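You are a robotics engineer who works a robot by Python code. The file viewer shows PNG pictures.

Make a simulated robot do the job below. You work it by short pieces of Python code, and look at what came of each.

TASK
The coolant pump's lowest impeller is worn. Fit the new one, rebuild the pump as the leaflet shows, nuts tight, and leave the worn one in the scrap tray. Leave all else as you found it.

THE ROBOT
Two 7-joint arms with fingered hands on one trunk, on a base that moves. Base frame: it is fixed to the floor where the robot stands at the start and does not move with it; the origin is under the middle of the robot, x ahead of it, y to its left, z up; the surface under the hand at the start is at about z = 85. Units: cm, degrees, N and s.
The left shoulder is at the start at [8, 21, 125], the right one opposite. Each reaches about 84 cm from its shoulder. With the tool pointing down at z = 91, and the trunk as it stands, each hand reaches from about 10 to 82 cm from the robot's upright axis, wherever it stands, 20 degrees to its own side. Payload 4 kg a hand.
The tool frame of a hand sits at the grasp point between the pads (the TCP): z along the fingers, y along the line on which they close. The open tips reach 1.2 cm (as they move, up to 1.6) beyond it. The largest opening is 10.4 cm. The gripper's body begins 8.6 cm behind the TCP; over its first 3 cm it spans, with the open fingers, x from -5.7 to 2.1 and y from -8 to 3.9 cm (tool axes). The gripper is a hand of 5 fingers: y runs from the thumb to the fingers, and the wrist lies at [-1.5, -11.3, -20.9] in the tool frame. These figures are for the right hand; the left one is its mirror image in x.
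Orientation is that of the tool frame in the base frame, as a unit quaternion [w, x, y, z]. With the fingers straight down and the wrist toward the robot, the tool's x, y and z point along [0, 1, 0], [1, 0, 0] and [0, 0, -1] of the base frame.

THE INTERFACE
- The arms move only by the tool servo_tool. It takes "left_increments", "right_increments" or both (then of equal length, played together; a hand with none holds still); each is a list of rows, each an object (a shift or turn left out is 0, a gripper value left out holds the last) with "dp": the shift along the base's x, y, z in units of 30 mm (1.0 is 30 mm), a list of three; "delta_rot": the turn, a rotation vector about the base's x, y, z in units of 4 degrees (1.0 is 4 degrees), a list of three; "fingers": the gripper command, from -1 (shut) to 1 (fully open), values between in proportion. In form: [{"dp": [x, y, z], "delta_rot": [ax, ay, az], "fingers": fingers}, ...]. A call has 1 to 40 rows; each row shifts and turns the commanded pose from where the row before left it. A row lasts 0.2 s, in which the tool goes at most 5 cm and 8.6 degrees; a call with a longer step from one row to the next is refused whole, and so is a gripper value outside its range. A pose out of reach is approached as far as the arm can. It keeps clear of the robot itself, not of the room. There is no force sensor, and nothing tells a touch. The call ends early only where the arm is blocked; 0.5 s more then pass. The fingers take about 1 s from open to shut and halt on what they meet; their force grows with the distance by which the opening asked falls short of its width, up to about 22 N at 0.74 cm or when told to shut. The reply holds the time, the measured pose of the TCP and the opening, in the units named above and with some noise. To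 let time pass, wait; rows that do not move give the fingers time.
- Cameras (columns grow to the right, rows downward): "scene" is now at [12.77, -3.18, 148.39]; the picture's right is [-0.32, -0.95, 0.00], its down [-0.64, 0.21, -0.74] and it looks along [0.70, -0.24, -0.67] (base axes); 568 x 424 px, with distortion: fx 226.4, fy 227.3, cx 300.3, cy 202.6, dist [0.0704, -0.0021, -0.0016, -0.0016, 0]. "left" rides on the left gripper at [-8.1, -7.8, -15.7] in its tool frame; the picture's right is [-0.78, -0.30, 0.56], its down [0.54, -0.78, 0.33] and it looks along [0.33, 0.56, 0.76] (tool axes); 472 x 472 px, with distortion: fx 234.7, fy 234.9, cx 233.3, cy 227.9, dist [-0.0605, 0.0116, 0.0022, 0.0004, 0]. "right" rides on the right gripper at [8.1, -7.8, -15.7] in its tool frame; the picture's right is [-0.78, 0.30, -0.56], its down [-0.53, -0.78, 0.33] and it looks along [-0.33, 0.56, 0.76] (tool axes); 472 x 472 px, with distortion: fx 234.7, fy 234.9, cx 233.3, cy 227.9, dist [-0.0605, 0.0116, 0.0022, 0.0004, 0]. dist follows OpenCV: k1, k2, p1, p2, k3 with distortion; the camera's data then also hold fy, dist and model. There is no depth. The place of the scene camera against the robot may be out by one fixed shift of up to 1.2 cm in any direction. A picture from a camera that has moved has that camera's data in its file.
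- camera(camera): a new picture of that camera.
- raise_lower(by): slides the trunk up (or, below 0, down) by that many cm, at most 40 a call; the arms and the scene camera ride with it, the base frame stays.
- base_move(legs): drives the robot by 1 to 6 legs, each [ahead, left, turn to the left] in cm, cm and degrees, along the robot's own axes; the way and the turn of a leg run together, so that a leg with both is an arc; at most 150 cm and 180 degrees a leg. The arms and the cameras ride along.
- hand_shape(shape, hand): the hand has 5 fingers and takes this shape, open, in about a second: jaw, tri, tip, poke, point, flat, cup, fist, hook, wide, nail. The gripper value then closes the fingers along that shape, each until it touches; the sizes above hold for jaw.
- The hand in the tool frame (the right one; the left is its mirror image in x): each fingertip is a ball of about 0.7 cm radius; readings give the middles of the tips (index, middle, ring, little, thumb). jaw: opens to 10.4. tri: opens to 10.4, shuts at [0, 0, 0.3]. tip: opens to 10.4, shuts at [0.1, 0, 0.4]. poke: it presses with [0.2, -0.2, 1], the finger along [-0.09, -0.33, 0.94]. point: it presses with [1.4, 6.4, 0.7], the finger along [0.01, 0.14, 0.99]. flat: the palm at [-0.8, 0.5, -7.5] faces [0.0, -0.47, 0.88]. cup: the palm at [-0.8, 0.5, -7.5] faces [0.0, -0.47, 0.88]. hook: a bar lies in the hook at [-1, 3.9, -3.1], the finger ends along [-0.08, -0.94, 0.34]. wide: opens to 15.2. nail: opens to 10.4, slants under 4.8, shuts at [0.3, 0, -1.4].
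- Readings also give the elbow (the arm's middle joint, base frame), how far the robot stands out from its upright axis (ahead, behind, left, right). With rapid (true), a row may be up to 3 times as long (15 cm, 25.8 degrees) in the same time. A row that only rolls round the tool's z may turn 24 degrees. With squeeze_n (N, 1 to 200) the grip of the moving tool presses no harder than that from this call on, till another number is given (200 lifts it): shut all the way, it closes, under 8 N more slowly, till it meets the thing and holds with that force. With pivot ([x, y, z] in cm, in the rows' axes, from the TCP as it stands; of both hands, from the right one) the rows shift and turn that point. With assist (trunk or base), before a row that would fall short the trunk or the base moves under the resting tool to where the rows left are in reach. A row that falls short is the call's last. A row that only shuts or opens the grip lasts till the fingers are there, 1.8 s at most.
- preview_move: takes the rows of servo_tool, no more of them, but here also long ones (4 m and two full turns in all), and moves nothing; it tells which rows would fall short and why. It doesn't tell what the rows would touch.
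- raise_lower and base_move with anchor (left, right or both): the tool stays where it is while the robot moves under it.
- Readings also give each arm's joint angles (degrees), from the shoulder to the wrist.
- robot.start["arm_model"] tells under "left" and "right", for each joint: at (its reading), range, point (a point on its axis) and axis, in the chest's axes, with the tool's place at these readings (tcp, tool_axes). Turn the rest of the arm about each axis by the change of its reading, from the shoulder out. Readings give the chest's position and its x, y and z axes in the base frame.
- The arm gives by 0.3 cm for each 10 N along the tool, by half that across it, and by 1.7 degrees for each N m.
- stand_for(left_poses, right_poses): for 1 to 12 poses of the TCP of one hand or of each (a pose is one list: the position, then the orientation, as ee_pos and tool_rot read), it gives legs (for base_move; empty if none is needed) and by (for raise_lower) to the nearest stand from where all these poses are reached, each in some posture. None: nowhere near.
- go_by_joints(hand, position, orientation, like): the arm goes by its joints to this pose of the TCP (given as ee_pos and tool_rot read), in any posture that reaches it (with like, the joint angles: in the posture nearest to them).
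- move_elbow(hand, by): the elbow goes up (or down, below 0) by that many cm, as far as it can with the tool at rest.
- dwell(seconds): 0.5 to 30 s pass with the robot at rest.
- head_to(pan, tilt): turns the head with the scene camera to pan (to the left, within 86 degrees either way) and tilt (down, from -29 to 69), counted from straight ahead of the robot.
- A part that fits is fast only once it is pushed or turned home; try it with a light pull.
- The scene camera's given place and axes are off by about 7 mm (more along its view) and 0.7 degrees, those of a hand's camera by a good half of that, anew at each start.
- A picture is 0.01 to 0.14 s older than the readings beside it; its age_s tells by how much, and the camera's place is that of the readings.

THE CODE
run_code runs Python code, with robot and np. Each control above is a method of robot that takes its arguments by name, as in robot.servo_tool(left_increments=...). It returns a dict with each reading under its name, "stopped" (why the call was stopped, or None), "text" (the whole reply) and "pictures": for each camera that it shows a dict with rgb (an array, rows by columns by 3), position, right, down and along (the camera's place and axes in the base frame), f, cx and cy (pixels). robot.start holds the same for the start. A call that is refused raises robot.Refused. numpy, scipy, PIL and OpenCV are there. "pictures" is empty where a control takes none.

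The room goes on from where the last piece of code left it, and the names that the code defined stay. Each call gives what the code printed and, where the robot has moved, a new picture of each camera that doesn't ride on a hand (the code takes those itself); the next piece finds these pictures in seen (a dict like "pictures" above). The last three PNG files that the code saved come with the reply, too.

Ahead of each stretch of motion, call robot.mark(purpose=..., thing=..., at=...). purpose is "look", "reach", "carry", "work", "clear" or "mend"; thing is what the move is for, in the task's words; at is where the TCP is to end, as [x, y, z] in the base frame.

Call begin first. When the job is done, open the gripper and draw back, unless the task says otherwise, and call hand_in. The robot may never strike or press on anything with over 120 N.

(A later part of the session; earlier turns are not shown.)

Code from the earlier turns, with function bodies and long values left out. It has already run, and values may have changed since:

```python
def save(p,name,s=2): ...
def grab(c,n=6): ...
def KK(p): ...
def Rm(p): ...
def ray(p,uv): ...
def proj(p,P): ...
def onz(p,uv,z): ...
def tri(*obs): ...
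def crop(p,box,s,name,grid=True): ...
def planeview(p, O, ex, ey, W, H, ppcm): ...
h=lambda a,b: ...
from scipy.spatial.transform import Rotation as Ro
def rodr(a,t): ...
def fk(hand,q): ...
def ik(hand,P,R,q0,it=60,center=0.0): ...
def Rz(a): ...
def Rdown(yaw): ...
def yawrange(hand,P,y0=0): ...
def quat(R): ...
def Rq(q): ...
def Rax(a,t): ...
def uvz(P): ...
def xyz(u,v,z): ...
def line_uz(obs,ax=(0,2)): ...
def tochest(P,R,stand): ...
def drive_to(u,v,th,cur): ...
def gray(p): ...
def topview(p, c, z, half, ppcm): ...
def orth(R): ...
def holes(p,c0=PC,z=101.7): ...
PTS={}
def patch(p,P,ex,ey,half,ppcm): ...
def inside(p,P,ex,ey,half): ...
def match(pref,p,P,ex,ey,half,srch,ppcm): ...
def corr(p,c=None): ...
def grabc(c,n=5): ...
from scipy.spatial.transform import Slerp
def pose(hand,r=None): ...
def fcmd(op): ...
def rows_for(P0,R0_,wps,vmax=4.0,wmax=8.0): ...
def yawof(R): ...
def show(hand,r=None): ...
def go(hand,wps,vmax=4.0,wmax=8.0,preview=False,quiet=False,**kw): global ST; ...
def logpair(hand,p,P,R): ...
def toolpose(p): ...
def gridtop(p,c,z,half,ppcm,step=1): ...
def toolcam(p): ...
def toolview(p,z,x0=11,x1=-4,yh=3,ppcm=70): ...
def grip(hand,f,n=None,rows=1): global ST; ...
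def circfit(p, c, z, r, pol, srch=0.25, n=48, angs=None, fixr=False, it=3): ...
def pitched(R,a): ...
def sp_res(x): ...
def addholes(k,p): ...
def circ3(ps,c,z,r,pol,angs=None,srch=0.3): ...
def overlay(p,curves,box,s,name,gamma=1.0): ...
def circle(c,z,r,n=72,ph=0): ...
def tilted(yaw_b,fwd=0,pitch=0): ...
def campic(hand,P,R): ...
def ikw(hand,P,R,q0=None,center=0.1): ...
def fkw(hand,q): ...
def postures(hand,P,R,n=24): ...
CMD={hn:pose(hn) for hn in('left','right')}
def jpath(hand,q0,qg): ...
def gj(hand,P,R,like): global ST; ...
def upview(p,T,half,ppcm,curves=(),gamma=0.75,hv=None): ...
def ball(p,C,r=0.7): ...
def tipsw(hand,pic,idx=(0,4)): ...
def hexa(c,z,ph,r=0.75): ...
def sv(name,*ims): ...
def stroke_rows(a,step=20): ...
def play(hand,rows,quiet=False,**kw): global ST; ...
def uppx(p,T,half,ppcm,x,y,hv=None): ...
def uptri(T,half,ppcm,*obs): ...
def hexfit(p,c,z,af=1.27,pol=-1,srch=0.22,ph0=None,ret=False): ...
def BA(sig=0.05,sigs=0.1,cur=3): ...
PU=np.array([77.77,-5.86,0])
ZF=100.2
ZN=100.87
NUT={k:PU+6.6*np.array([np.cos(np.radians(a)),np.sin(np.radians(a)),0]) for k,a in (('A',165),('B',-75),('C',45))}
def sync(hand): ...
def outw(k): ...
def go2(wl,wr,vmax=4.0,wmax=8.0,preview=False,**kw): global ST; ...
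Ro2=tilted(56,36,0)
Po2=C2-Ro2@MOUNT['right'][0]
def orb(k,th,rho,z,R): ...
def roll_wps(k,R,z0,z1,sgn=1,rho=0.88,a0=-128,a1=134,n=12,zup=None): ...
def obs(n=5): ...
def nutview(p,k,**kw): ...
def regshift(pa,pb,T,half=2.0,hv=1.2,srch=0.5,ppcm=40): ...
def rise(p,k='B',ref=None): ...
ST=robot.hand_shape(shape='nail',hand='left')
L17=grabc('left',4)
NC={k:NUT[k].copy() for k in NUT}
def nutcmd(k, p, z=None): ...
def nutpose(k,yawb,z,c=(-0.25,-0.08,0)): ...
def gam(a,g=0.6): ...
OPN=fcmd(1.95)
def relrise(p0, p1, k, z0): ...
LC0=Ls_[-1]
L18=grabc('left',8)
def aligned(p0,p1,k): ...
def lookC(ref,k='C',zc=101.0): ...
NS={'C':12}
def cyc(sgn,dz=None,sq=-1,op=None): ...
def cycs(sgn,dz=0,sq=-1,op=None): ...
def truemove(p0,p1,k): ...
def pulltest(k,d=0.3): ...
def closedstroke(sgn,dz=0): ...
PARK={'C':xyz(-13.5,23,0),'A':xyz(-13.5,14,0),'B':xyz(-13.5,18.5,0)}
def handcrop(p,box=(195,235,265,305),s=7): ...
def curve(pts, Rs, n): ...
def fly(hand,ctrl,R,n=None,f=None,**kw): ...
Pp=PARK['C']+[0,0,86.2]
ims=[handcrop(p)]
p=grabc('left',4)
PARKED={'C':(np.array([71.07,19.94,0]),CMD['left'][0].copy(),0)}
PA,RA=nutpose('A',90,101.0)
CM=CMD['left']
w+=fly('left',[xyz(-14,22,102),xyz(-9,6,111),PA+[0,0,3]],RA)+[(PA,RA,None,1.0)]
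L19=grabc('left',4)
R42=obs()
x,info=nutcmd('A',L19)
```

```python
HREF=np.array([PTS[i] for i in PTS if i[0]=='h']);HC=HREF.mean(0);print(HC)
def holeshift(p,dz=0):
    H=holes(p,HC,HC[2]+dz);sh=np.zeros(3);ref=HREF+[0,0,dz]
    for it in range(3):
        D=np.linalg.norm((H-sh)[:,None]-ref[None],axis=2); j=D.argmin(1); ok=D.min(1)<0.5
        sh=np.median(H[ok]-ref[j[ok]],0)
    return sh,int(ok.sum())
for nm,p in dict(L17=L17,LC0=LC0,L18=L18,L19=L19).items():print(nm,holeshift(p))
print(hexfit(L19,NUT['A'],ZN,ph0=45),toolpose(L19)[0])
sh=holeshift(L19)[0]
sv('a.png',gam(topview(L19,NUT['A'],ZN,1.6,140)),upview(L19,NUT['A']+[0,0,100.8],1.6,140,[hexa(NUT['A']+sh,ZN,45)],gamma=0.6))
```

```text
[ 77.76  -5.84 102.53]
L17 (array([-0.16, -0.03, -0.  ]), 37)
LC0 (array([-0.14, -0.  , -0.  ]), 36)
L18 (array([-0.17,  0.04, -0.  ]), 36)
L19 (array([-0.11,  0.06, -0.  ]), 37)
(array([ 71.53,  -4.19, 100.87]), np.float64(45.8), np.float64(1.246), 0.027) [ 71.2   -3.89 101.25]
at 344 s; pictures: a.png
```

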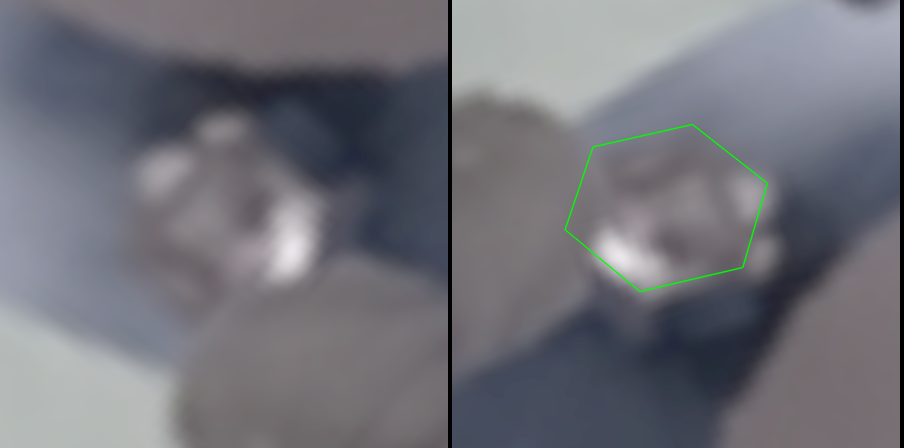

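```python
NC['A']=np.array([71.32,-4.24,0])
def nutpose(k,yawb,z,c=(-0.3,-0.05,0)):
    R=tilted(yawb);return NC[k]+[0,0,z]-R@np.array(c),R
robot.mark(purpose="work",thing="pump nut",at=[71.3,-4.2,99.6])
P_,R_=nutpose('A',85,99.42)   # centred for the middle of the stroke
go('left',[(P_,tilted(90),OPN,0.5)],squeeze_n=200)
play('left',[{'fingers':-1}]+stroke_rows(25,9));print(ST['left_fingertips'][0],ST['left_fingertips'][4])
play('left',[{'fingers':OPN}],quiet=True)
LA0=grabc('left',4);RA0=obs()
def sideA(p=None): return upview(p or obs(4),NUT['A']+[0,0,101],1.4,120,[hexa(NUT['A'],ZN,45)],gamma=0.7)
ims=[sideA(R42),sideA(RA0)];iml=[lookC(LA0,'A')[1]];NS['A']=0
for j in range(2):
    play('left',cycs(1)*3);NS['A']+=3;ims.append(sideA());iml.append(lookC(LA0,'A')[1])
sv('a.png',*ims);sv('b.png',*iml);print(uvz(ST['left_elbow']))
```

```text
left t 345.0 P [71.14 -4.15 99.68] err [ 0.08 -0.06  0.26] yaw 74.8 rerr [ 0.24  0.08 -0.17] open 2.04 q [-57.8, 23.3, 47.3, 94.3, -57.5, -109.0, 82.2]  
left t 347.1 P [71.19 -4.06 99.71] err [0.13 0.03 0.29] yaw 100.0 rerr [-0.13  0.22 -0.02] open 0.63 q [-59.0, 40.6, 65.4, 83.7, -74.3, -108.5, 96.5]  
[-0.3, 1.04, -1.27] [-0.3, -1.32, -1.54]
left t 359.5 P [71.23 -3.95 99.72] err [0.17 0.14 0.3 ] yaw 99.9 rerr [ 0.13 -0.22 -0.13] open 2.03 q [-62.4, 46.0, 74.3, 84.0, -81.5, -102.4, 95.4]  
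left t 369.7 P [71.25 -3.99 99.75] err [0.19 0.1  0.33] yaw 100.0 rerr [ 0.1   0.12 -0.02] open 1.92 q [-62.3, 47.0, 75.4, 83.8, -82.6, -101.8, 95.1]  
[-32.42 -19.39 116.23]
at 370 s; pictures: scene, a.png, b.png
```

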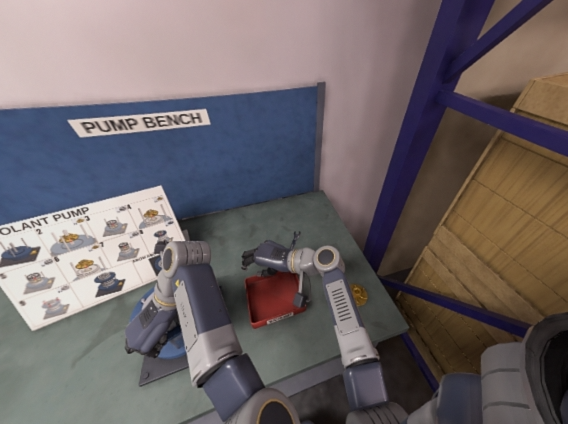

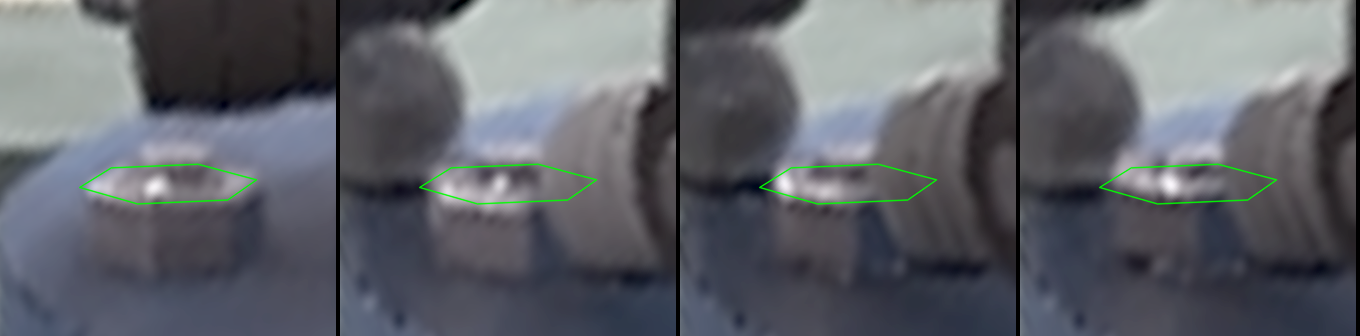

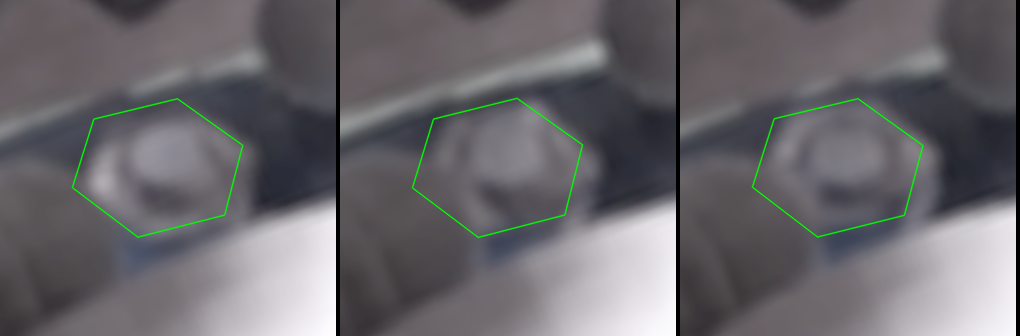

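```python
ims=[sideA()]
for j in range(3):
    ok=play('left',cycs(1)*3,quiet=True) and play('left',cycs(1)*3);NS['A']+=6;ims.append(sideA())
    if not ok:break
sv('a.png',*ims);print(NS)
```

```text
left t 389.9 P [71.27 -4.   99.59] err [0.21 0.09 0.17] yaw 99.9 rerr [-0.11 -0.01 -0.13] open 1.88 q [-63.1, 48.7, 78.0, 84.0, -84.4, -99.7, 95.0]  
left t 410.2 P [71.18 -3.94 99.65] err [0.12 0.15 0.23] yaw 100.1 rerr [ 0.01 -0.11  0.1 ] open 1.97 q [-63.6, 50.6, 80.6, 84.0, -86.6, -97.7, 94.9]  
left t 430.4 P [71.3  -4.11 99.76] err [ 0.24 -0.02  0.34] yaw 99.9 rerr [ 0.11  0.01 -0.13] open 1.96 q [-64.0, 52.7, 83.2, 83.9, -89.2, -95.5, 94.7]  
{'C': 35, 'A': 24}
at 430 s; pictures: scene, a.png
```

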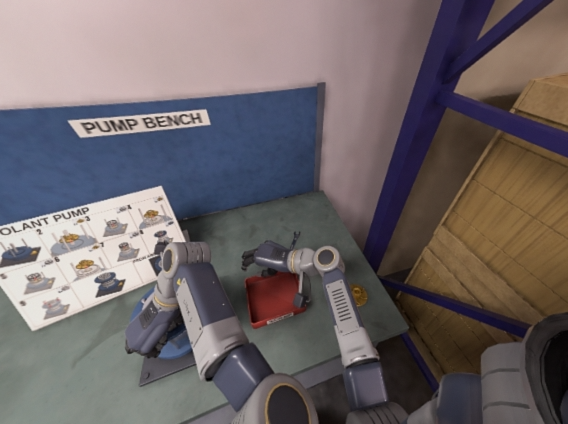

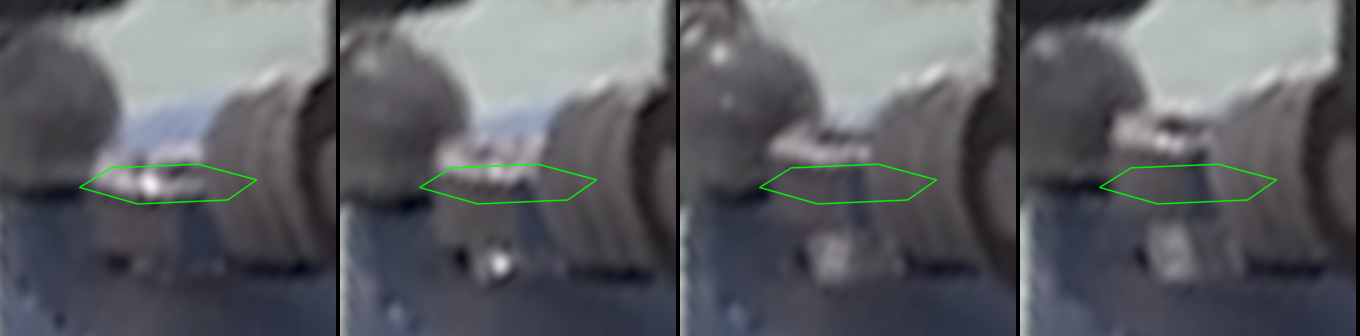

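```python
play('left',cycs(1,0.02)*3,quiet=True);play('left',cycs(1,0.02)*2);NS['A']+=5
ims=[sideA()]
for j in range(3):
    play('left',cycs(1,0.02),quiet=True);NS['A']+=1;ims.append(sideA())
sv('a.png',*ims);print(NS)
```

```text
left t 448.2 P [71.25 -3.95 99.78] err [0.19 0.14 0.26] yaw 100.1 rerr [0.22 0.13 0.1 ] open 1.99 q [-63.8, 55.2, 85.7, 83.7, -92.0, -93.5, 94.7]  
{'C': 35, 'A': 32}
at 459 s; pictures: scene, a.png
```

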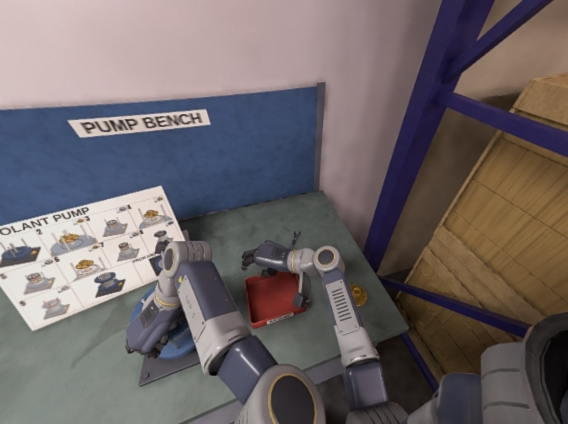

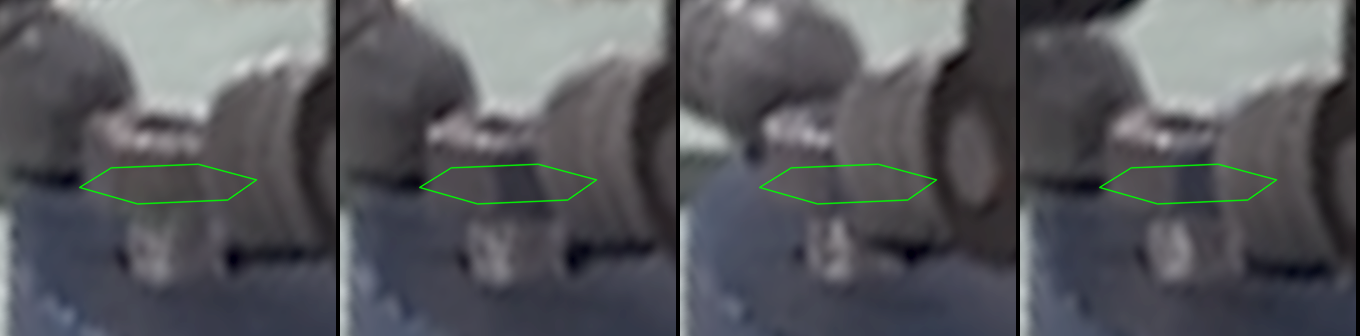

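```python
robot.mark(purpose="carry",thing="pump nut",at=[float(PARK['A'][0]),float(PARK['A'][1]),84.5])
go('left',[(nutpose('A',115,0)[0]*[1,1,0]+[0,0,99.5],tilted(115))],quiet=True)
play('left',[{'fingers':-1}],squeeze_n=12);print(ST['left_fingertips'][0],ST['left_fingertips'][4])
ims=[sideA()]
play('left',[{'dp':[0,0,0.15/3]}]*3);print(ST['left_fingertips'][0],ST['left_fingertips'][4]);ims.append(sideA())
sv('a.png',*ims,handcrop(grabc('left',3),s=5))
```

```text
left t 460.9 P [71.19 -4.13 99.8 ] err [0.17 0.11 0.3 ] yaw 100.0 rerr [ 0.33  0.14 -0.02] open 0.99 q [-64.4, 55.9, 86.5, 83.5, -92.9, -92.9, 95.3]  
[-0.32, 1.13, -1.46] [-0.16, -1.37, -1.44]
left t 461.9 P [ 71.09  -4.14 100.21] err [0.07 0.1  0.26] yaw 100.1 rerr [0.33 0.14 0.1 ] open 0.94 q [-64.5, 56.1, 86.2, 84.1, -93.1, -93.3, 94.8]  
[-0.38, 1.12, -1.35] [-0.32, -1.42, -1.52]
at 462 s; pictures: scene, a.png
```

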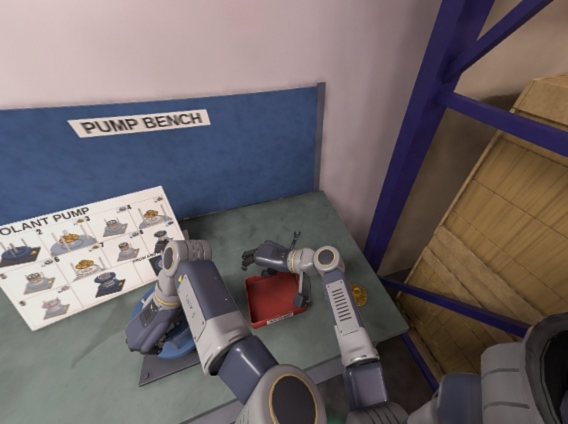

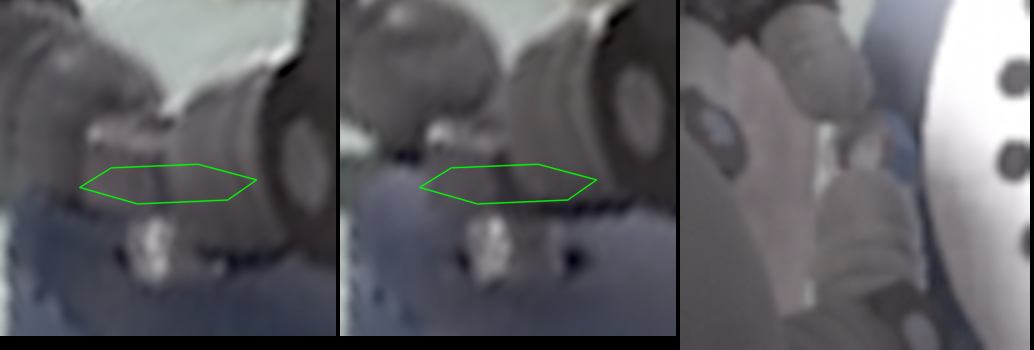

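```python
robot.mark(purpose="work",thing="pump nut",at=[71.3,-4.2,100])
OPN=fcmd(2.15)
play('left',[{'fingers':OPN}],quiet=True,squeeze_n=200)
go('left',[(nutpose('A',85,0)[0]*[1,1,0]+[0,0,99.45],tilted(115),None,0.25)],quiet=True)
ims=[sideA()]
play('left',stroke_rows(-60,20),quiet=True);ims.append(sideA())
play('left',[{'fingers':-1}]);print(ST['left_fingertips'][0],ST['left_fingertips'][4]);ims.append(sideA())
for j in range(2):
    play('left',[{'dp':[0,0,0.04/3],'delta_rot':[0,0,7.5/4]}]*4);print(ST['left_fingertips'][0],ST['left_fingertips'][4]);ims.append(sideA())
sv('a.png',*ims[:3]);sv('b.png',*ims[3:],handcrop(grabc('left',3),s=5))
```

```text
left t 466.8 P [71.32 -3.85 99.71] err [0.26 0.24 0.26] yaw 39.8 rerr [ 0.26  0.01 -0.21] open 0.78 q [-89.0, 41.2, 97.4, 108.6, -63.5, -68.9, 37.6]  
[-0.42, 0.98, -1.43] [-0.13, -1.17, -1.61]
left t 468.0 P [70.75 -3.5  99.7 ] err [-0.31  0.59  0.09] yaw 70.2 rerr [0.17 0.32 0.19] open 0.22 q [-77.8, 49.1, 90.6, 97.3, -83.4, -79.7, 68.0]  
[-0.35, 0.7, -1.48] [0.08, -0.9, -1.58]
left t 469.3 P [70.5  -3.71 99.94] err [-0.56  0.38  0.17] yaw 100.6 rerr [-0.01  0.11  0.55] open 0.02 q [-64.7, 56.0, 87.4, 84.8, -92.8, -92.7, 94.5]  
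[-0.35, 0.28, -1.35] [0.19, -0.25, -1.54]
at 469 s; pictures: scene, a.png, b.png
```

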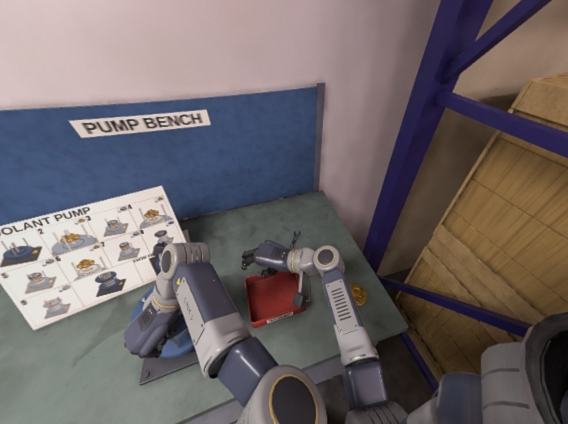

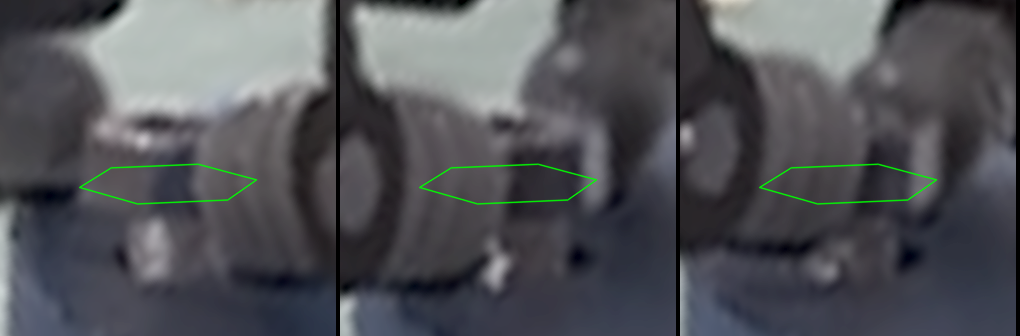

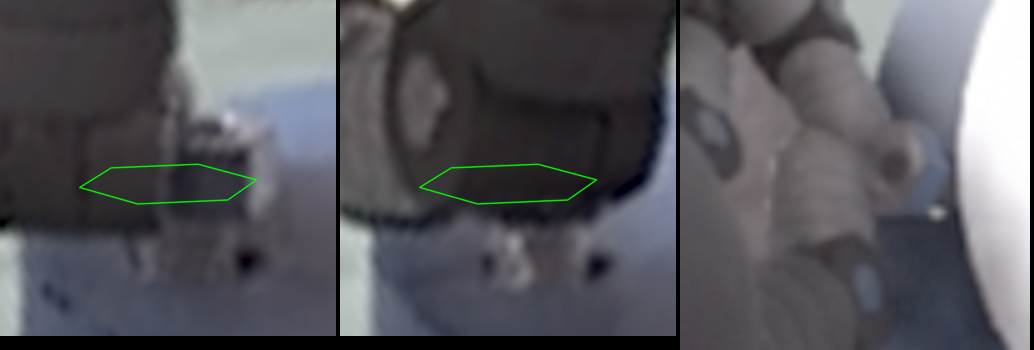

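```python
play('left',[{'fingers':fcmd(2.3)}])
def nut_in_tool(k,p,z,hand='left'):
    sh,n=holeshift(p);P,R=toolpose(p);x=NUT[k]+sh+[0,0,z];return R.T@(x-P),x-(P-CMD[hand][0]),n
p=grabc('left',4);print(nut_in_tool('A',p,101.4),ST['left_fingertips'])
for nm,q in dict(LA0=LA0,LC0=LC0,L18=L18).items():print(nm,nut_in_tool(nm[1] if nm[1] in 'AC' else 'C',q,100.87)[0])
sh=holeshift(p)[0]
sv('a.png',upview(p,NUT['A']+[0,0,101.2],2.5,100,[hexa(NUT['A']+sh,101.4,10)]+[ball(p,t) for t in tipsw('left',p)],gamma=0.6),sideA())
```

```text
left t 470.7 P [ 71.06  -3.97 100.06] err [0.   0.12 0.29] yaw 100.1 rerr [ 0.01 -0.11  0.1 ] open 2.51 q [-64.3, 56.3, 86.8, 84.2, -93.0, -92.5, 94.6]  
(array([-0.25, -0.32, -1.36]), array([ 71.35,  -4.36, 101.13]), 37) [[-0.21, 1.84, -1.36], [0.89, -0.44, -4.68], [2.49, -0.7, -5.65], [3.65, -0.75, -6.18], [-0.17, -1.97, -1.47]]
LA0 [-0.14 -0.18 -1.15]
LC0 [-0.32  0.05 -1.17]
L18 [-0.37 -0.04 -1.3 ]
at 471 s; pictures: scene, a.png
```

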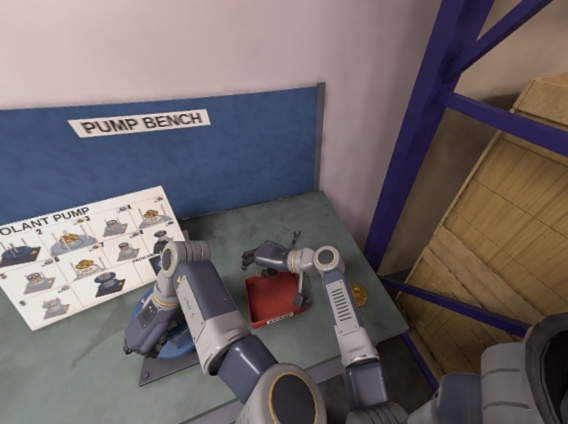

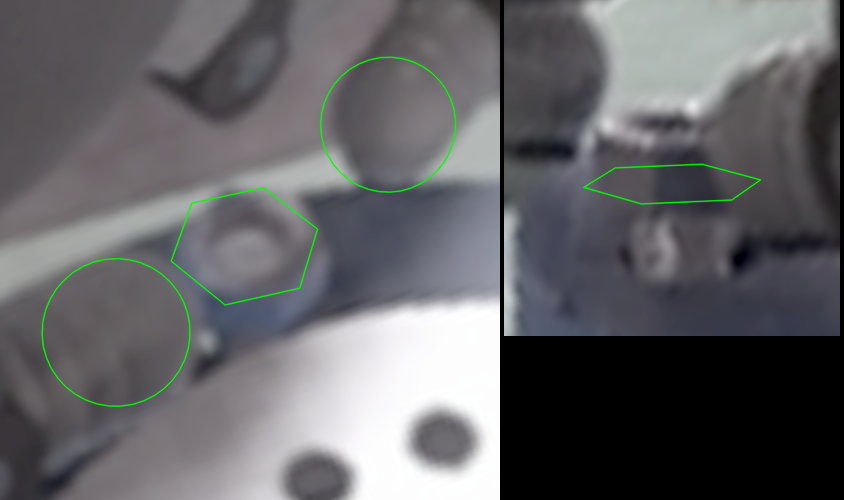

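```python
xt,xc,n=nut_in_tool('A',p,101.4)
Pc,Rc=CMD['left'];Pn=Pc+Rc@np.array([xt[0]+0.3,xt[1]-0.04,0]);Pn[2]=99.42
go('left',[(Pn,Rc,None,0.25)])
p=grabc('left',3);print(nut_in_tool('A',p,101.4))
play('left',[{'fingers':-1}],squeeze_n=200);print(ST['left_fingertips'][0],ST['left_fingertips'][4])
ims=[sideA()]
for j in range(3):
    play('left',[{'dp':[0,0,0.17/3]}]);print(ST['left_fingertips'][0],ST['left_fingertips'][4]);ims.append(sideA())
sv('a.png',*ims);sv('b.png',handcrop(grabc('left',3)))
```

```text
left t 472.0 P [71.15 -4.37 99.75] err [0.08 0.08 0.33] yaw 100.1 rerr [0.  0.  0.1] open 2.42 q [-64.5, 57.0, 87.7, 83.5, -93.8, -91.9, 95.5]  
(array([-0.3 ,  0.08, -1.67]), array([ 71.34,  -4.32, 101.09]), 37)
left t 473.3 P [71.17 -4.41 99.77] err [0.1  0.04 0.35] yaw 100.1 rerr [ 0.01 -0.11  0.1 ] open 1.27 q [-64.5, 57.0, 87.7, 83.5, -93.8, -91.9, 95.5]  
[-0.32, 1.29, -1.41] [-0.21, -1.2, -1.57]
left t 474.0 P [71.24 -4.3  99.72] err [0.17 0.15 0.13] yaw 100.1 rerr [ 0.01 -0.11  0.1 ] open 0.92 q [-64.5, 57.1, 87.6, 83.6, -93.8, -91.9, 95.4]  
[-0.28, 1.11, -1.51] [-0.19, -0.9, -1.58]
left t 475.3 P [ 71.12  -4.38 100.13] err [0.05 0.07 0.37] yaw 100.1 rerr [ 0.01 -0.11  0.1 ] open 0.92 q [-64.6, 57.3, 87.4, 83.9, -94.0, -92.2, 95.1]  
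[-0.28, 1.11, -1.51] [-0.27, -0.95, -1.64]
left t 476.5 P [ 71.11  -4.54 100.12] err [ 0.04 -0.09  0.19] yaw 100.1 rerr [ 0.01 -0.11  0.1 ] open 0.92 q [-64.7, 57.3, 87.3, 84.2, -94.0, -92.4, 95.0]  
[-0.28, 1.11, -1.51] [-0.27, -0.95, -1.64]
at 477 s; pictures: scene, a.png, b.png
```

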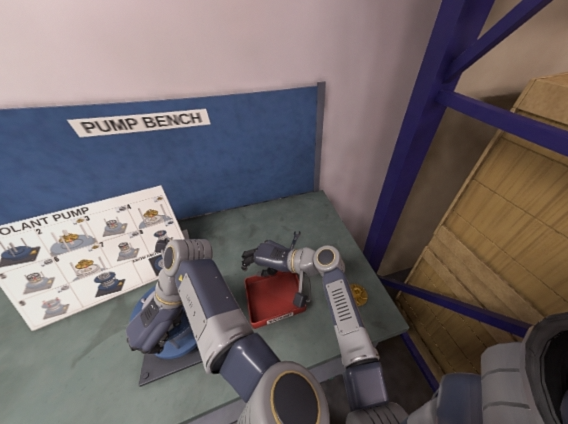

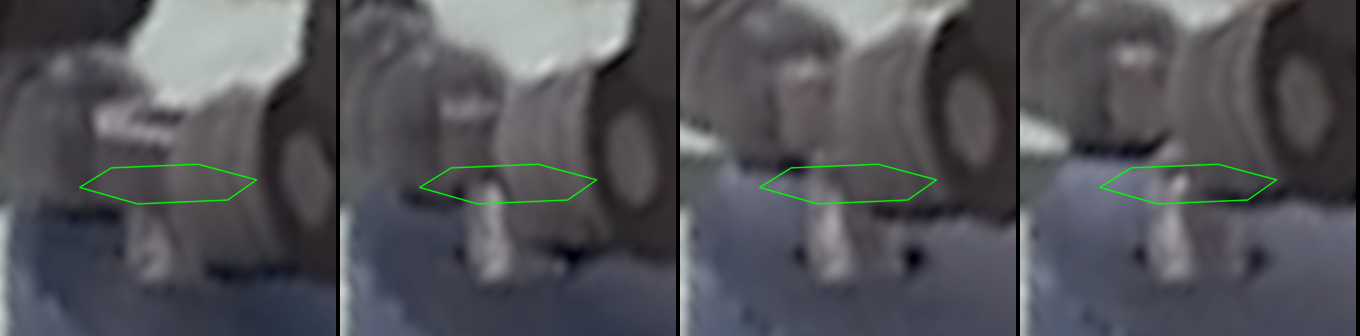

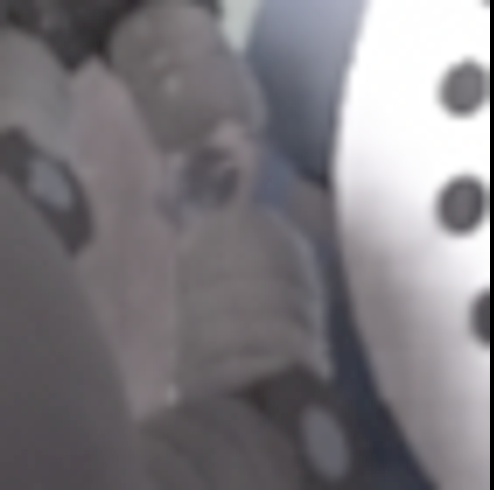

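```python
robot.mark(purpose="carry",thing="pump nut",at=[float(PARK['A'][0]),float(PARK['A'][1]),84.5])
def flyfrom(hand,first,ctrl,R,**kw):
    CM=CMD[hand];CMD[hand]=(first[-1][0],first[-1][1]);w=fly(hand,ctrl,R,**kw);CMD[hand]=CM;return list(first)+w
Pp=PARK['A']+[0,0,86.2];Pc,Rc=CMD['left']
w=flyfrom('left',[(Pc+[0,0,1.5],Rc,None,0.8)],[xyz(-12,3,108),xyz(-15,17,104),xyz(-14,15,96),Pp],tilted(0))
for a,b in [x[:2] for x in w[::3]]:print(uvz(a),yawof(b)+15)
go('left',w+[(Pp-[0,0,1.8],tilted(0),None,0.6)],squeeze_n=9);print(uvz(ST['left_elbow']))
p=grabc('left',3);print(toolpose(p)[0]-CMD['left'][0]);ims=[handcrop(p)]
```

```text
[ -7.18  -0.48 101.43] 115.0
[ -8.93   1.36 103.4 ] 103.90825000000001
[-11.2    5.45 104.43] 86.29599999999999
[-13.02  10.35 102.87] 64.95775
[-13.86  13.66  98.73] 42.688
[-13.88  14.57  93.32] 22.281249999999996
[-13.62  14.23  88.39] 6.532000000000004
left t 482.4 P [68.83 11.28 84.75] err [0.12 0.11 0.35] yaw -14.8 rerr [0.04 0.32 0.21] open 0.93 q [-72.5, 20.1, 134.2, 93.7, 21.2, -64.9, -72.7]  
[-38.92 -10.77 108.98]
[-0.07  0.15  0.34]
at 482 s; pictures: scene
```

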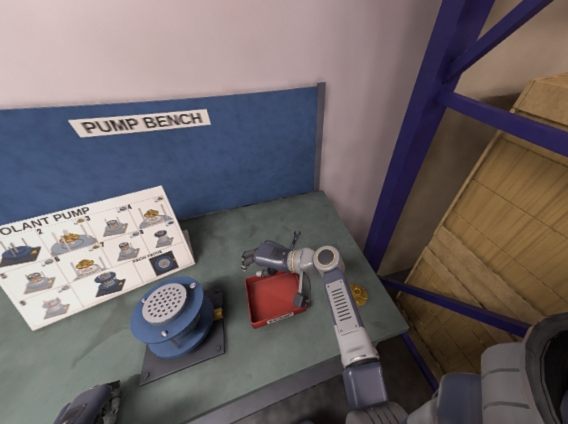

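```python
robot.mark(purpose="clear",thing="pump nut",at=[float(Pp[0]),float(Pp[1]),88])
play('left',[{'fingers':fcmd(2.3)}],quiet=True)
p=grabc('left',4);ims.append(handcrop(p));r_=hexfit(p,PARK['A'],85.72);print(r_)
PARKED['A']=(r_[0]*[1,1,0],CMD['left'][0].copy(),0)
sv('a.png',*ims)
```

```text
(array([68.42, 11.12, 85.72]), np.float64(14.6), np.float64(1.338), 0.009)
at 484 s; pictures: scene, a.png
```

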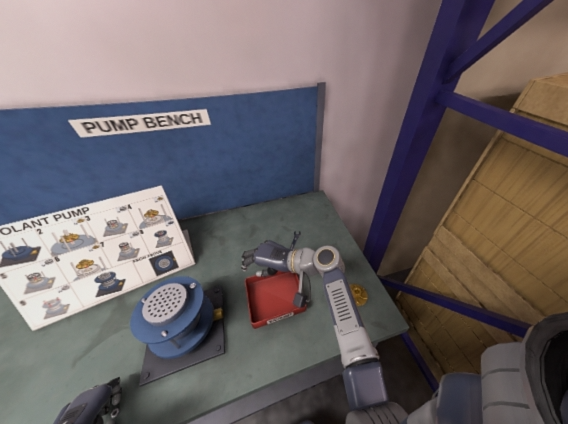

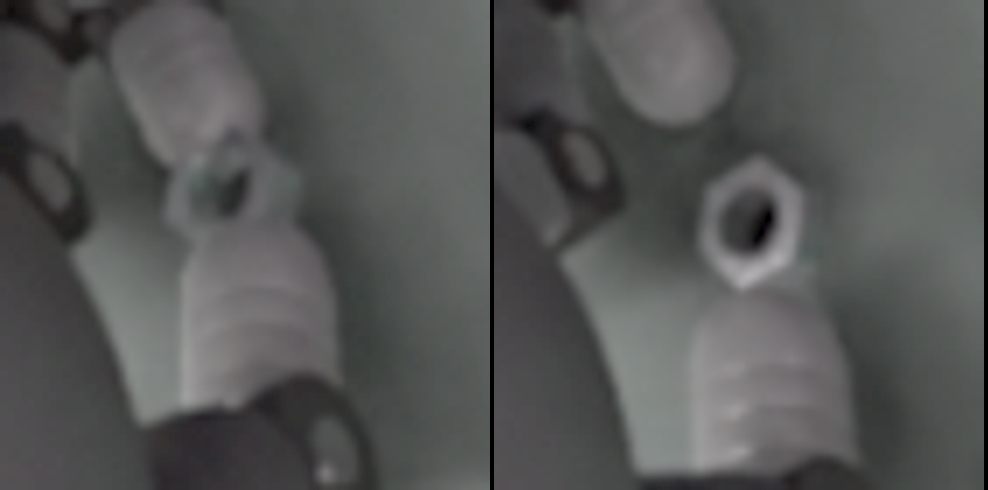

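```python
def nutposeR(k,yawb,z,c=(0.3,-0.03,0)):
    R=tilted(yawb);return NC[k]+[0,0,z]-R@np.array(c),R
robot.mark(purpose="reach",thing="pump nut",at=[79.5,-12.2,99.6])
ST=robot.hand_shape(shape='nail',hand='right')
PB,RB=nutposeR('B',35,101.2)
wr=fly('right',[CMD['right'][0]+[0,1,5],PB+[0,-3,6],PB+[0,0,2.5]],tilted(30),f=fcmd(2.3))+[(PB,tilted(30),None,1.0)]
Pc,Rc=CMD['left']
go2([(Pc+[0,0,2],Rc,None,1.0),(Pc+[0,3,8],Rc,None,1.2)],wr,squeeze_n=200)
print(uvz(ST['left_elbow']),uvz(ST['right_elbow']))
p=grabc('right',4);RB0=p;print(nut_in_tool('B',p,100.92,'right'),ST['right_fingertips'],hexfit(p,NUT['B'],100.92))
sh=holeshift(p)[0]
sv('a.png',upview(p,NUT['B']+[0,0,101.5],3.5,90,[hexa(NUT['B']+sh,100.92,18)]+[ball(p,t) for t in tipsw('right',p)],gamma=0.6))
```

```text
left t 488.0 P [68.91 14.17 92.56] err [0.2  0.   0.16] yaw -14.8 rerr [0.04 0.32 0.21] open 2.39 q [-67.1, 14.5, 126.5, 105.6, 21.1, -79.4, -63.3]  
right t 488.0 P [ 79.8  -12.36 101.25] err [0.19 0.15 0.05] yaw 14.9 rerr [ 0.07  0.09 -0.14] open 2.36 q [-57.7, 40.4, 32.6, 69.8, -19.2, -67.5, -3.1]  
[-38.91  -8.14 108.17] [-31.89 -25.11 113.12]
(array([ 0.16, -0.13,  0.31]), array([ 79.44, -12.39, 100.89]), 37) [[0.34, 1.9, -1.39], [-0.77, -0.25, -4.71], [-2.58, -0.66, -5.61], [-3.63, -0.83, -6.19], [0.18, -1.88, -1.5]] (array([ 79.64, -12.28, 100.92]), np.float64(17.6), np.float64(1.248), 0.01)
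at 488 s; pictures: scene, a.png
```

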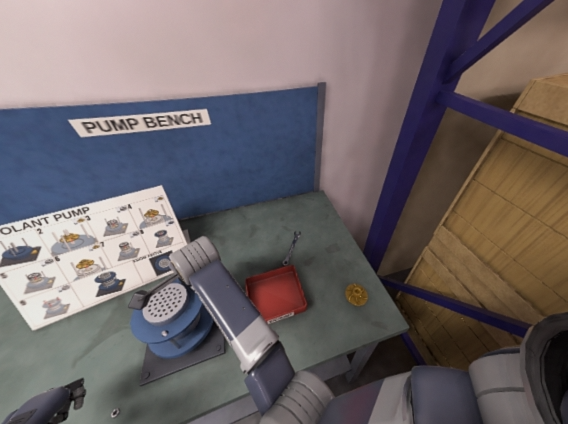

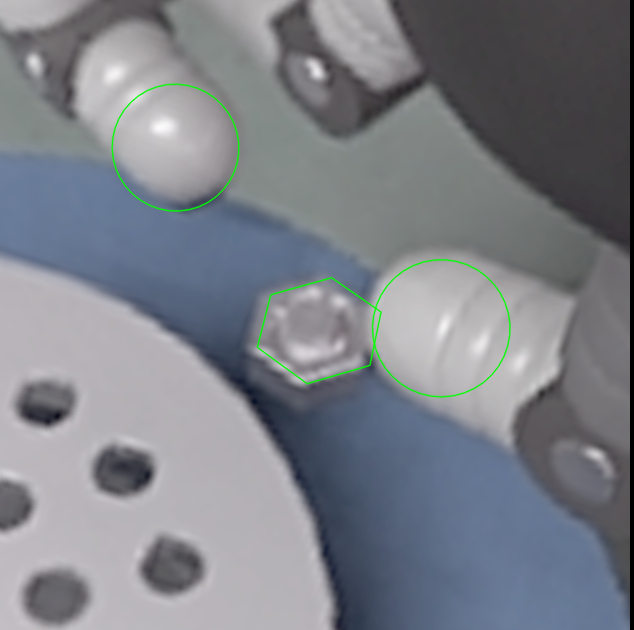

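```python
NC['B']=np.array([79.47,-12.36,0])
robot.mark(purpose="work",thing="pump nut",at=[79.5,-12.3,99.6])
OPN=fcmd(2.1)
PB,RB=nutposeR('B',35,99.55,(0.28,0.05,0))
go('right',[(PB+[0,0,0.6],tilted(8),OPN,0.5),(PB,tilted(5),None,0.3)])
p=grabc('right',3);print(nut_in_tool('B',p,100.92,'right'));ims=[handcrop(p,(205,235,275,305),5)]
play('right',[{'fingers':-1}]);print(ST['right_fingertips'][0],ST['right_fingertips'][4]);ims.append(handcrop(grabc('right',2),(205,235,275,305),5))
play('right',stroke_rows(60,20));print(ST['right_fingertips'][0],ST['right_fingertips'][4]);ims.append(handcrop(grabc('right',2),(205,235,275,305),5))
play('right',[{'fingers':OPN}]);NS['B']=1
RB1=grabc('right',4);print(nut_in_tool('B',RB1,100.92,'right'));ims.append(handcrop(RB1,(205,235,275,305),5))
sv('a.png',*ims)
```

```text
right t 489.3 P [ 79.53 -12.57  99.58] err [0.01 0.07 0.03] yaw -10.0 rerr [-0.15  0.18  0.02] open 2.06 q [-62.4, 41.6, 32.5, 64.4, -39.4, -68.1, 30.5]  
(array([ 0.27, -0.02, -1.34]), array([ 79.55, -12.37, 100.89]), 37)
right t 490.4 P [ 79.56 -12.71  99.57] err [ 0.04 -0.07  0.02] yaw -9.8 rerr [-0.22  0.26  0.18] open 0.94 q [-62.4, 41.6, 32.5, 64.4, -39.4, -68.1, 30.3]  
[0.48, 1.2, -1.24] [0.27, -1.2, -1.65]
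right t 491.5 P [ 79.81 -12.53  99.68] err [0.29 0.11 0.13] yaw 49.8 rerr [ 0.04  0.11 -0.24] open 0.74 q [-46.2, 42.9, 29.8, 61.7, 6.0, -73.2, -45.8]  
[0.35, 1.11, -1.33] [0.27, -1.2, -1.65]
right t 492.8 P [ 79.55 -12.66  99.64] err [ 0.03 -0.02  0.09] yaw 49.8 rerr [ 0.04  0.11 -0.24] open 2.33 q [-46.3, 42.7, 29.9, 61.8, 6.1, -73.2, -45.8]  
(array([ 0.22,  0.15, -1.43]), array([ 79.45, -12.38, 100.98]), 37)
at 493 s; pictures: scene, a.png
```

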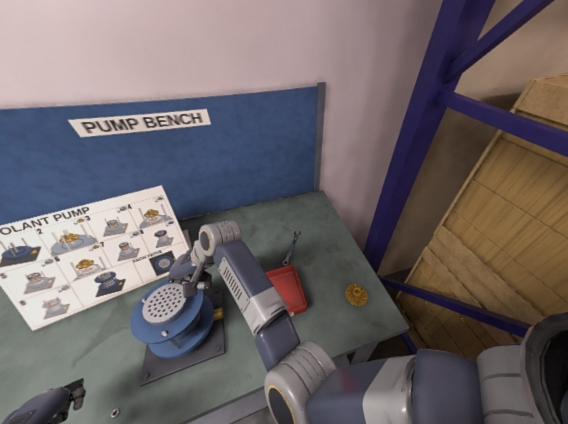

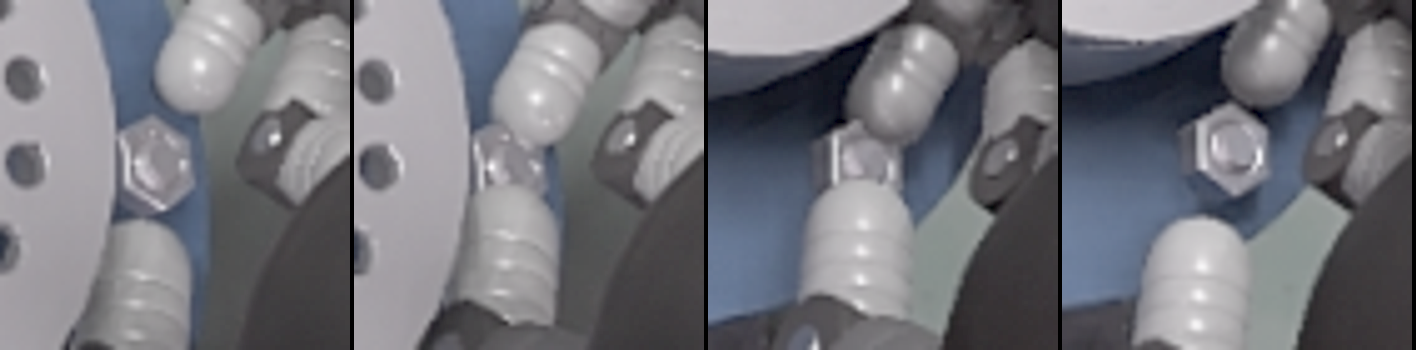

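```python
def nutz(p,k,zg):
    sh=holeshift(p)[0];r_=hexfit(p,NUT[k]+sh,zg);v=r_[0]-p['position'];v=v[:2]/-v[2];d=r_[0][:2]-(NUT[k]+sh)[:2]
    return round(zg+float(d@v/(v@v)),3),r_[1:],round(float(np.cross(v,d)/np.linalg.norm(v)),2)
print(nutz(RB1,'B',100.95));ims=[handcrop(RB1,(205,235,275,305),4)]
for j in range(3):
    ok=play('right',cycs(1)*3,quiet=True) and play('right',cycs(1)*3,quiet=True);NS['B']+=6
    p=grabc('right',4);print(NS['B'],nutz(p,'B',100.95+0.125*(j+1)),nut_in_tool('B',p,101,'right')[0]);ims.append(handcrop(p,(205,235,275,305),4))
    if not ok:break
sv('a.png',*ims);show('right')
```

```text
(101.007, (np.float64(13.3), np.float64(1.326), 0.013), 0.13)
7 (101.15, (np.float64(16.7), np.float64(1.319), 0.009), 0.13) [ 0.26  0.16 -1.53]
13 (101.346, (np.float64(19.4), np.float64(1.309), 0.009), 0.01) [ 0.33  0.22 -1.54]
19 (101.468, (np.float64(26.2), np.float64(1.313), 0.009), -0.0) [ 0.35  0.23 -1.53]
right t 555.0 P [ 79.46 -12.74  99.39] err [-0.06 -0.1  -0.16] yaw 50.0 rerr [0.08 0.22 0.01] open 2.18 q [-49.6, 44.3, 37.1, 61.8, 2.2, -73.7, -49.0]
at 555 s; pictures: scene, a.png
```

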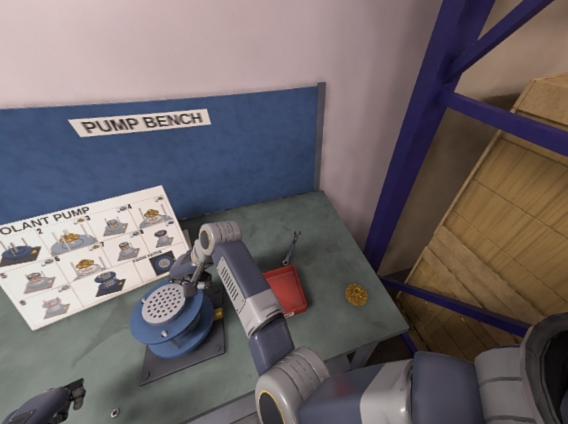

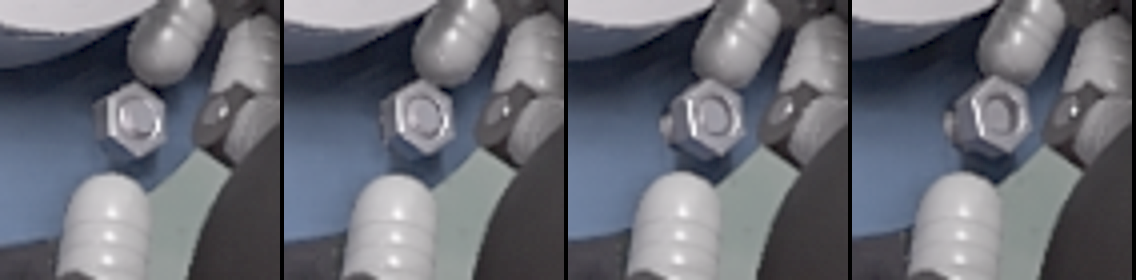

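```python
Pc,Rc=CMD['right'];d=Rc@np.array([0.03,0.1,0])+[0,0,0.06]
play('right',[{'dp':[float(a) for a in d/3]}]+cycs(1)*3,quiet=True);NS['B']+=3
p=grabc('right',4);print(NS['B'],nutz(p,'B',101.45),nut_in_tool('B',p,101,'right')[0]);ims=[handcrop(p,(205,235,275,305),5)]
play('right',closedstroke(1));NS['B']+=1;ims.append(handcrop(grabc('right',3),(205,235,275,305),5))
play('right',[{'dp':[0,0,0.17/3]}]*3);print(ST['right_fingertips'][0],ST['right_fingertips'][4]);ims.append(handcrop(grabc('right',3),(205,235,275,305),5))
sv('a.png',*ims)
```

```text
22 (101.469, (np.float64(36.5), np.float64(1.289), 0.01), -0.07) [ 0.27  0.2  -1.38]
right t 568.7 P [ 79.77 -12.4   99.67] err [0.21 0.14 0.06] yaw 49.9 rerr [ 0.    0.   -0.13] open 0.74 q [-50.0, 44.5, 37.4, 61.8, 1.8, -73.3, -48.8]  
right t 569.5 P [ 79.5  -12.51 100.16] err [-0.06  0.03  0.04] yaw 49.8 rerr [ 0.04  0.11 -0.24] open 0.71 q [-50.0, 44.6, 37.3, 62.3, 1.8, -74.0, -48.6]  
[0.28, 1.1, -1.29] [0.15, -1.09, -1.71]
at 569 s; pictures: scene, a.png
```

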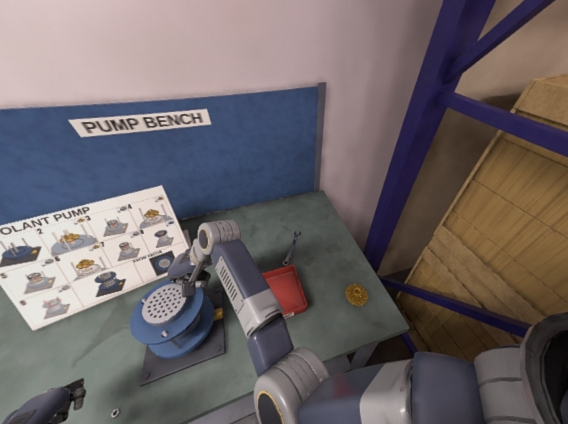

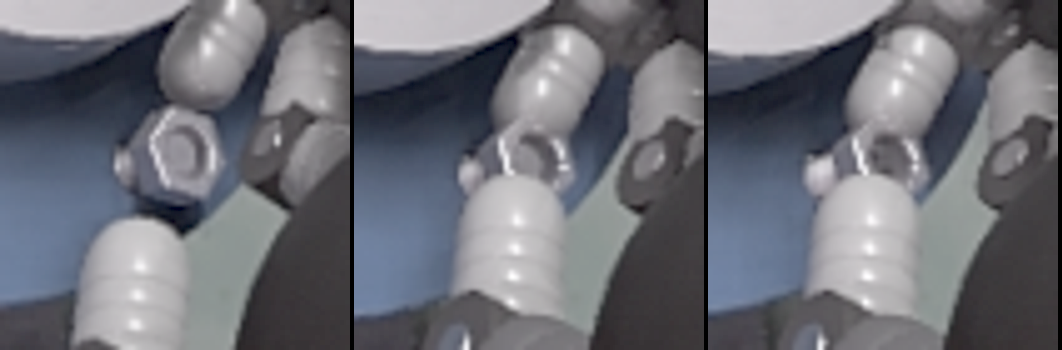

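```python
PARK['B']=xyz(-13.5,-16,0)
robot.mark(purpose="carry",thing="pump nut",at=[float(PARK['B'][0]),float(PARK['B'][1]),84.4])
Pp=PARK['B']+[0,0,86.2];Pc,Rc=CMD['right']
w=flyfrom('right',[(Pc+[0,0,1.5],Rc,None,0.75)],[xyz(3,-12,106),xyz(-12,-21,103),xyz(-13.5,-17,95),Pp],tilted(10))
go('right',w+[(Pp-[0,0,1.8],tilted(10),None,0.6)],squeeze_n=9);print(uvz(ST['right_elbow']))
p=grabc('right',3);print(toolpose(p)[0]-CMD['right'][0]);ims=[handcrop(p,(205,235,275,305))]
robot.mark(purpose="clear",thing="pump nut",at=[float(Pp[0]),float(Pp[1]),88])
play('right',[{'fingers':fcmd(2.3)}],quiet=True)
p=grabc('right',4);ims.append(handcrop(p,(205,235,275,305)));r_=hexfit(p,PARK['B'],85.72);print(r_)
PARKED['B']=(r_[0]*[1,1,0],CMD['right'][0].copy(),10)
sv('a.png',*ims)
```

```text
right t 573.8 P [ 60.95 -17.85  84.52] err [ 0.   -0.04  0.12] yaw -4.8 rerr [-0.08 -0.08  0.22] open 0.77 q [-84.7, -2.3, 30.2, 85.4, -28.6, -58.9, 55.0]  
[-41.44 -44.44 107.02]
[ 0.06 -0.09  0.1 ]
(array([ 60.87, -17.4 ,  85.72]), np.float64(27.2), np.float64(1.286), 0.012)
at 576 s; pictures: scene, a.png
```

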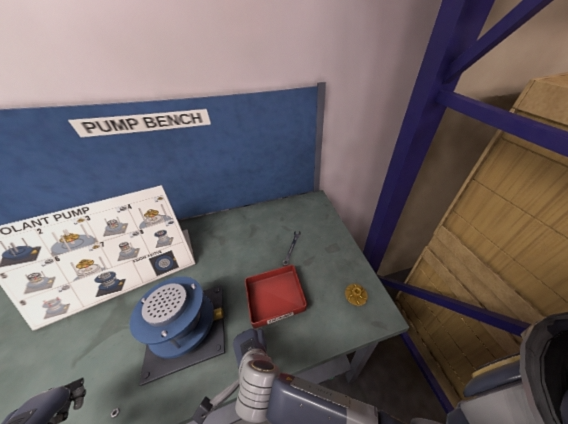

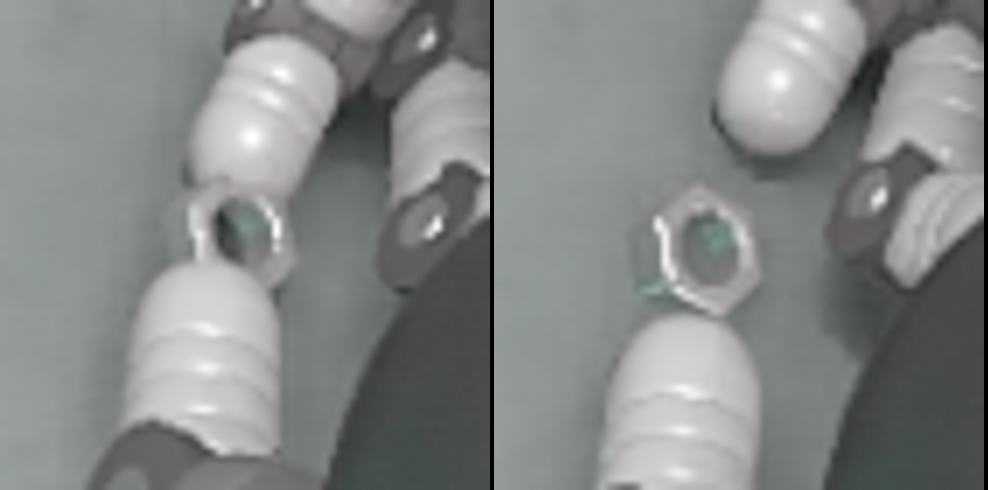

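```python
robot.mark(purpose="reach",thing="pump cover",at=[77.4,-6.3,101.7])
ST=robot.hand_shape(shape='wide',hand='left')
def fw(op): return float(op/15.2*2-1)
def partpose(c,z,yawb=-30,off=(0.55,0.05,0)):
    R=tilted(yawb);return np.array([c[0],c[1],z])-R@np.array(off),R
PCv,RCv=partpose(PU+[-0.15,-0.05,0],104.6)
wl=fly('left',[CMD['left'][0]+[0,0,12],PCv+[-3,8,8],PCv],RCv,f=fw(11.6))
Pc,Rc=CMD['right']
wr=flyfrom('right',[(Pc+[0,0,1.5],Rc)],[Pc+[0,-5,12],Po2+[-6,-3,2],Po2],Ro2)
go2(wl,wr,squeeze_n=200);print(uvz(ST['left_elbow']),uvz(ST['right_elbow']))
L20=grabc('left',4);R43=grabc('right',5);print(ST['left_fingertips'])
sh,n=holeshift(L20);P,R=toolpose(L20);print(sh,n,R.T@(PU+sh+[0,0,102.53]-P))
save(L20,'a.png');sv('b.png',upview(R43,PU+[0,0,101],11,50,[circle(PU,ZF,8)],gamma=0.7))
```

```text
left t 583.0 P [ 77.45  -6.11 105.08] err [0.25 0.15 0.48] yaw -44.8 rerr [-0.41  0.08  0.18] open 11.69 q [-44.8, 74.0, 102.2, 104.9, -34.0, -86.5, -97.1]  
right t 583.0 P [ 75.85 -27.74 100.01] err [ 0.03 -0.1   0.13] yaw 41.0 rerr [ 0.09 -0.04  0.04] open 2.26 q [-40.9, 13.2, 48.5, 82.8, 60.6, -64.2, -79.8]  
[-21.62 -21.06 129.03] [-37.1  -36.92 107.69]
[[-0.53, 6.37, -0.14], [1.11, 6.48, 0.06], [2.84, 6.55, -0.33], [4.28, 6.29, -2.34], [0.02, -6.49, -0.15]]
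[-0.13  0.05 -0.  ] 35 [0.45 0.01 2.46]
at 583 s; pictures: scene, a.png, b.png
```

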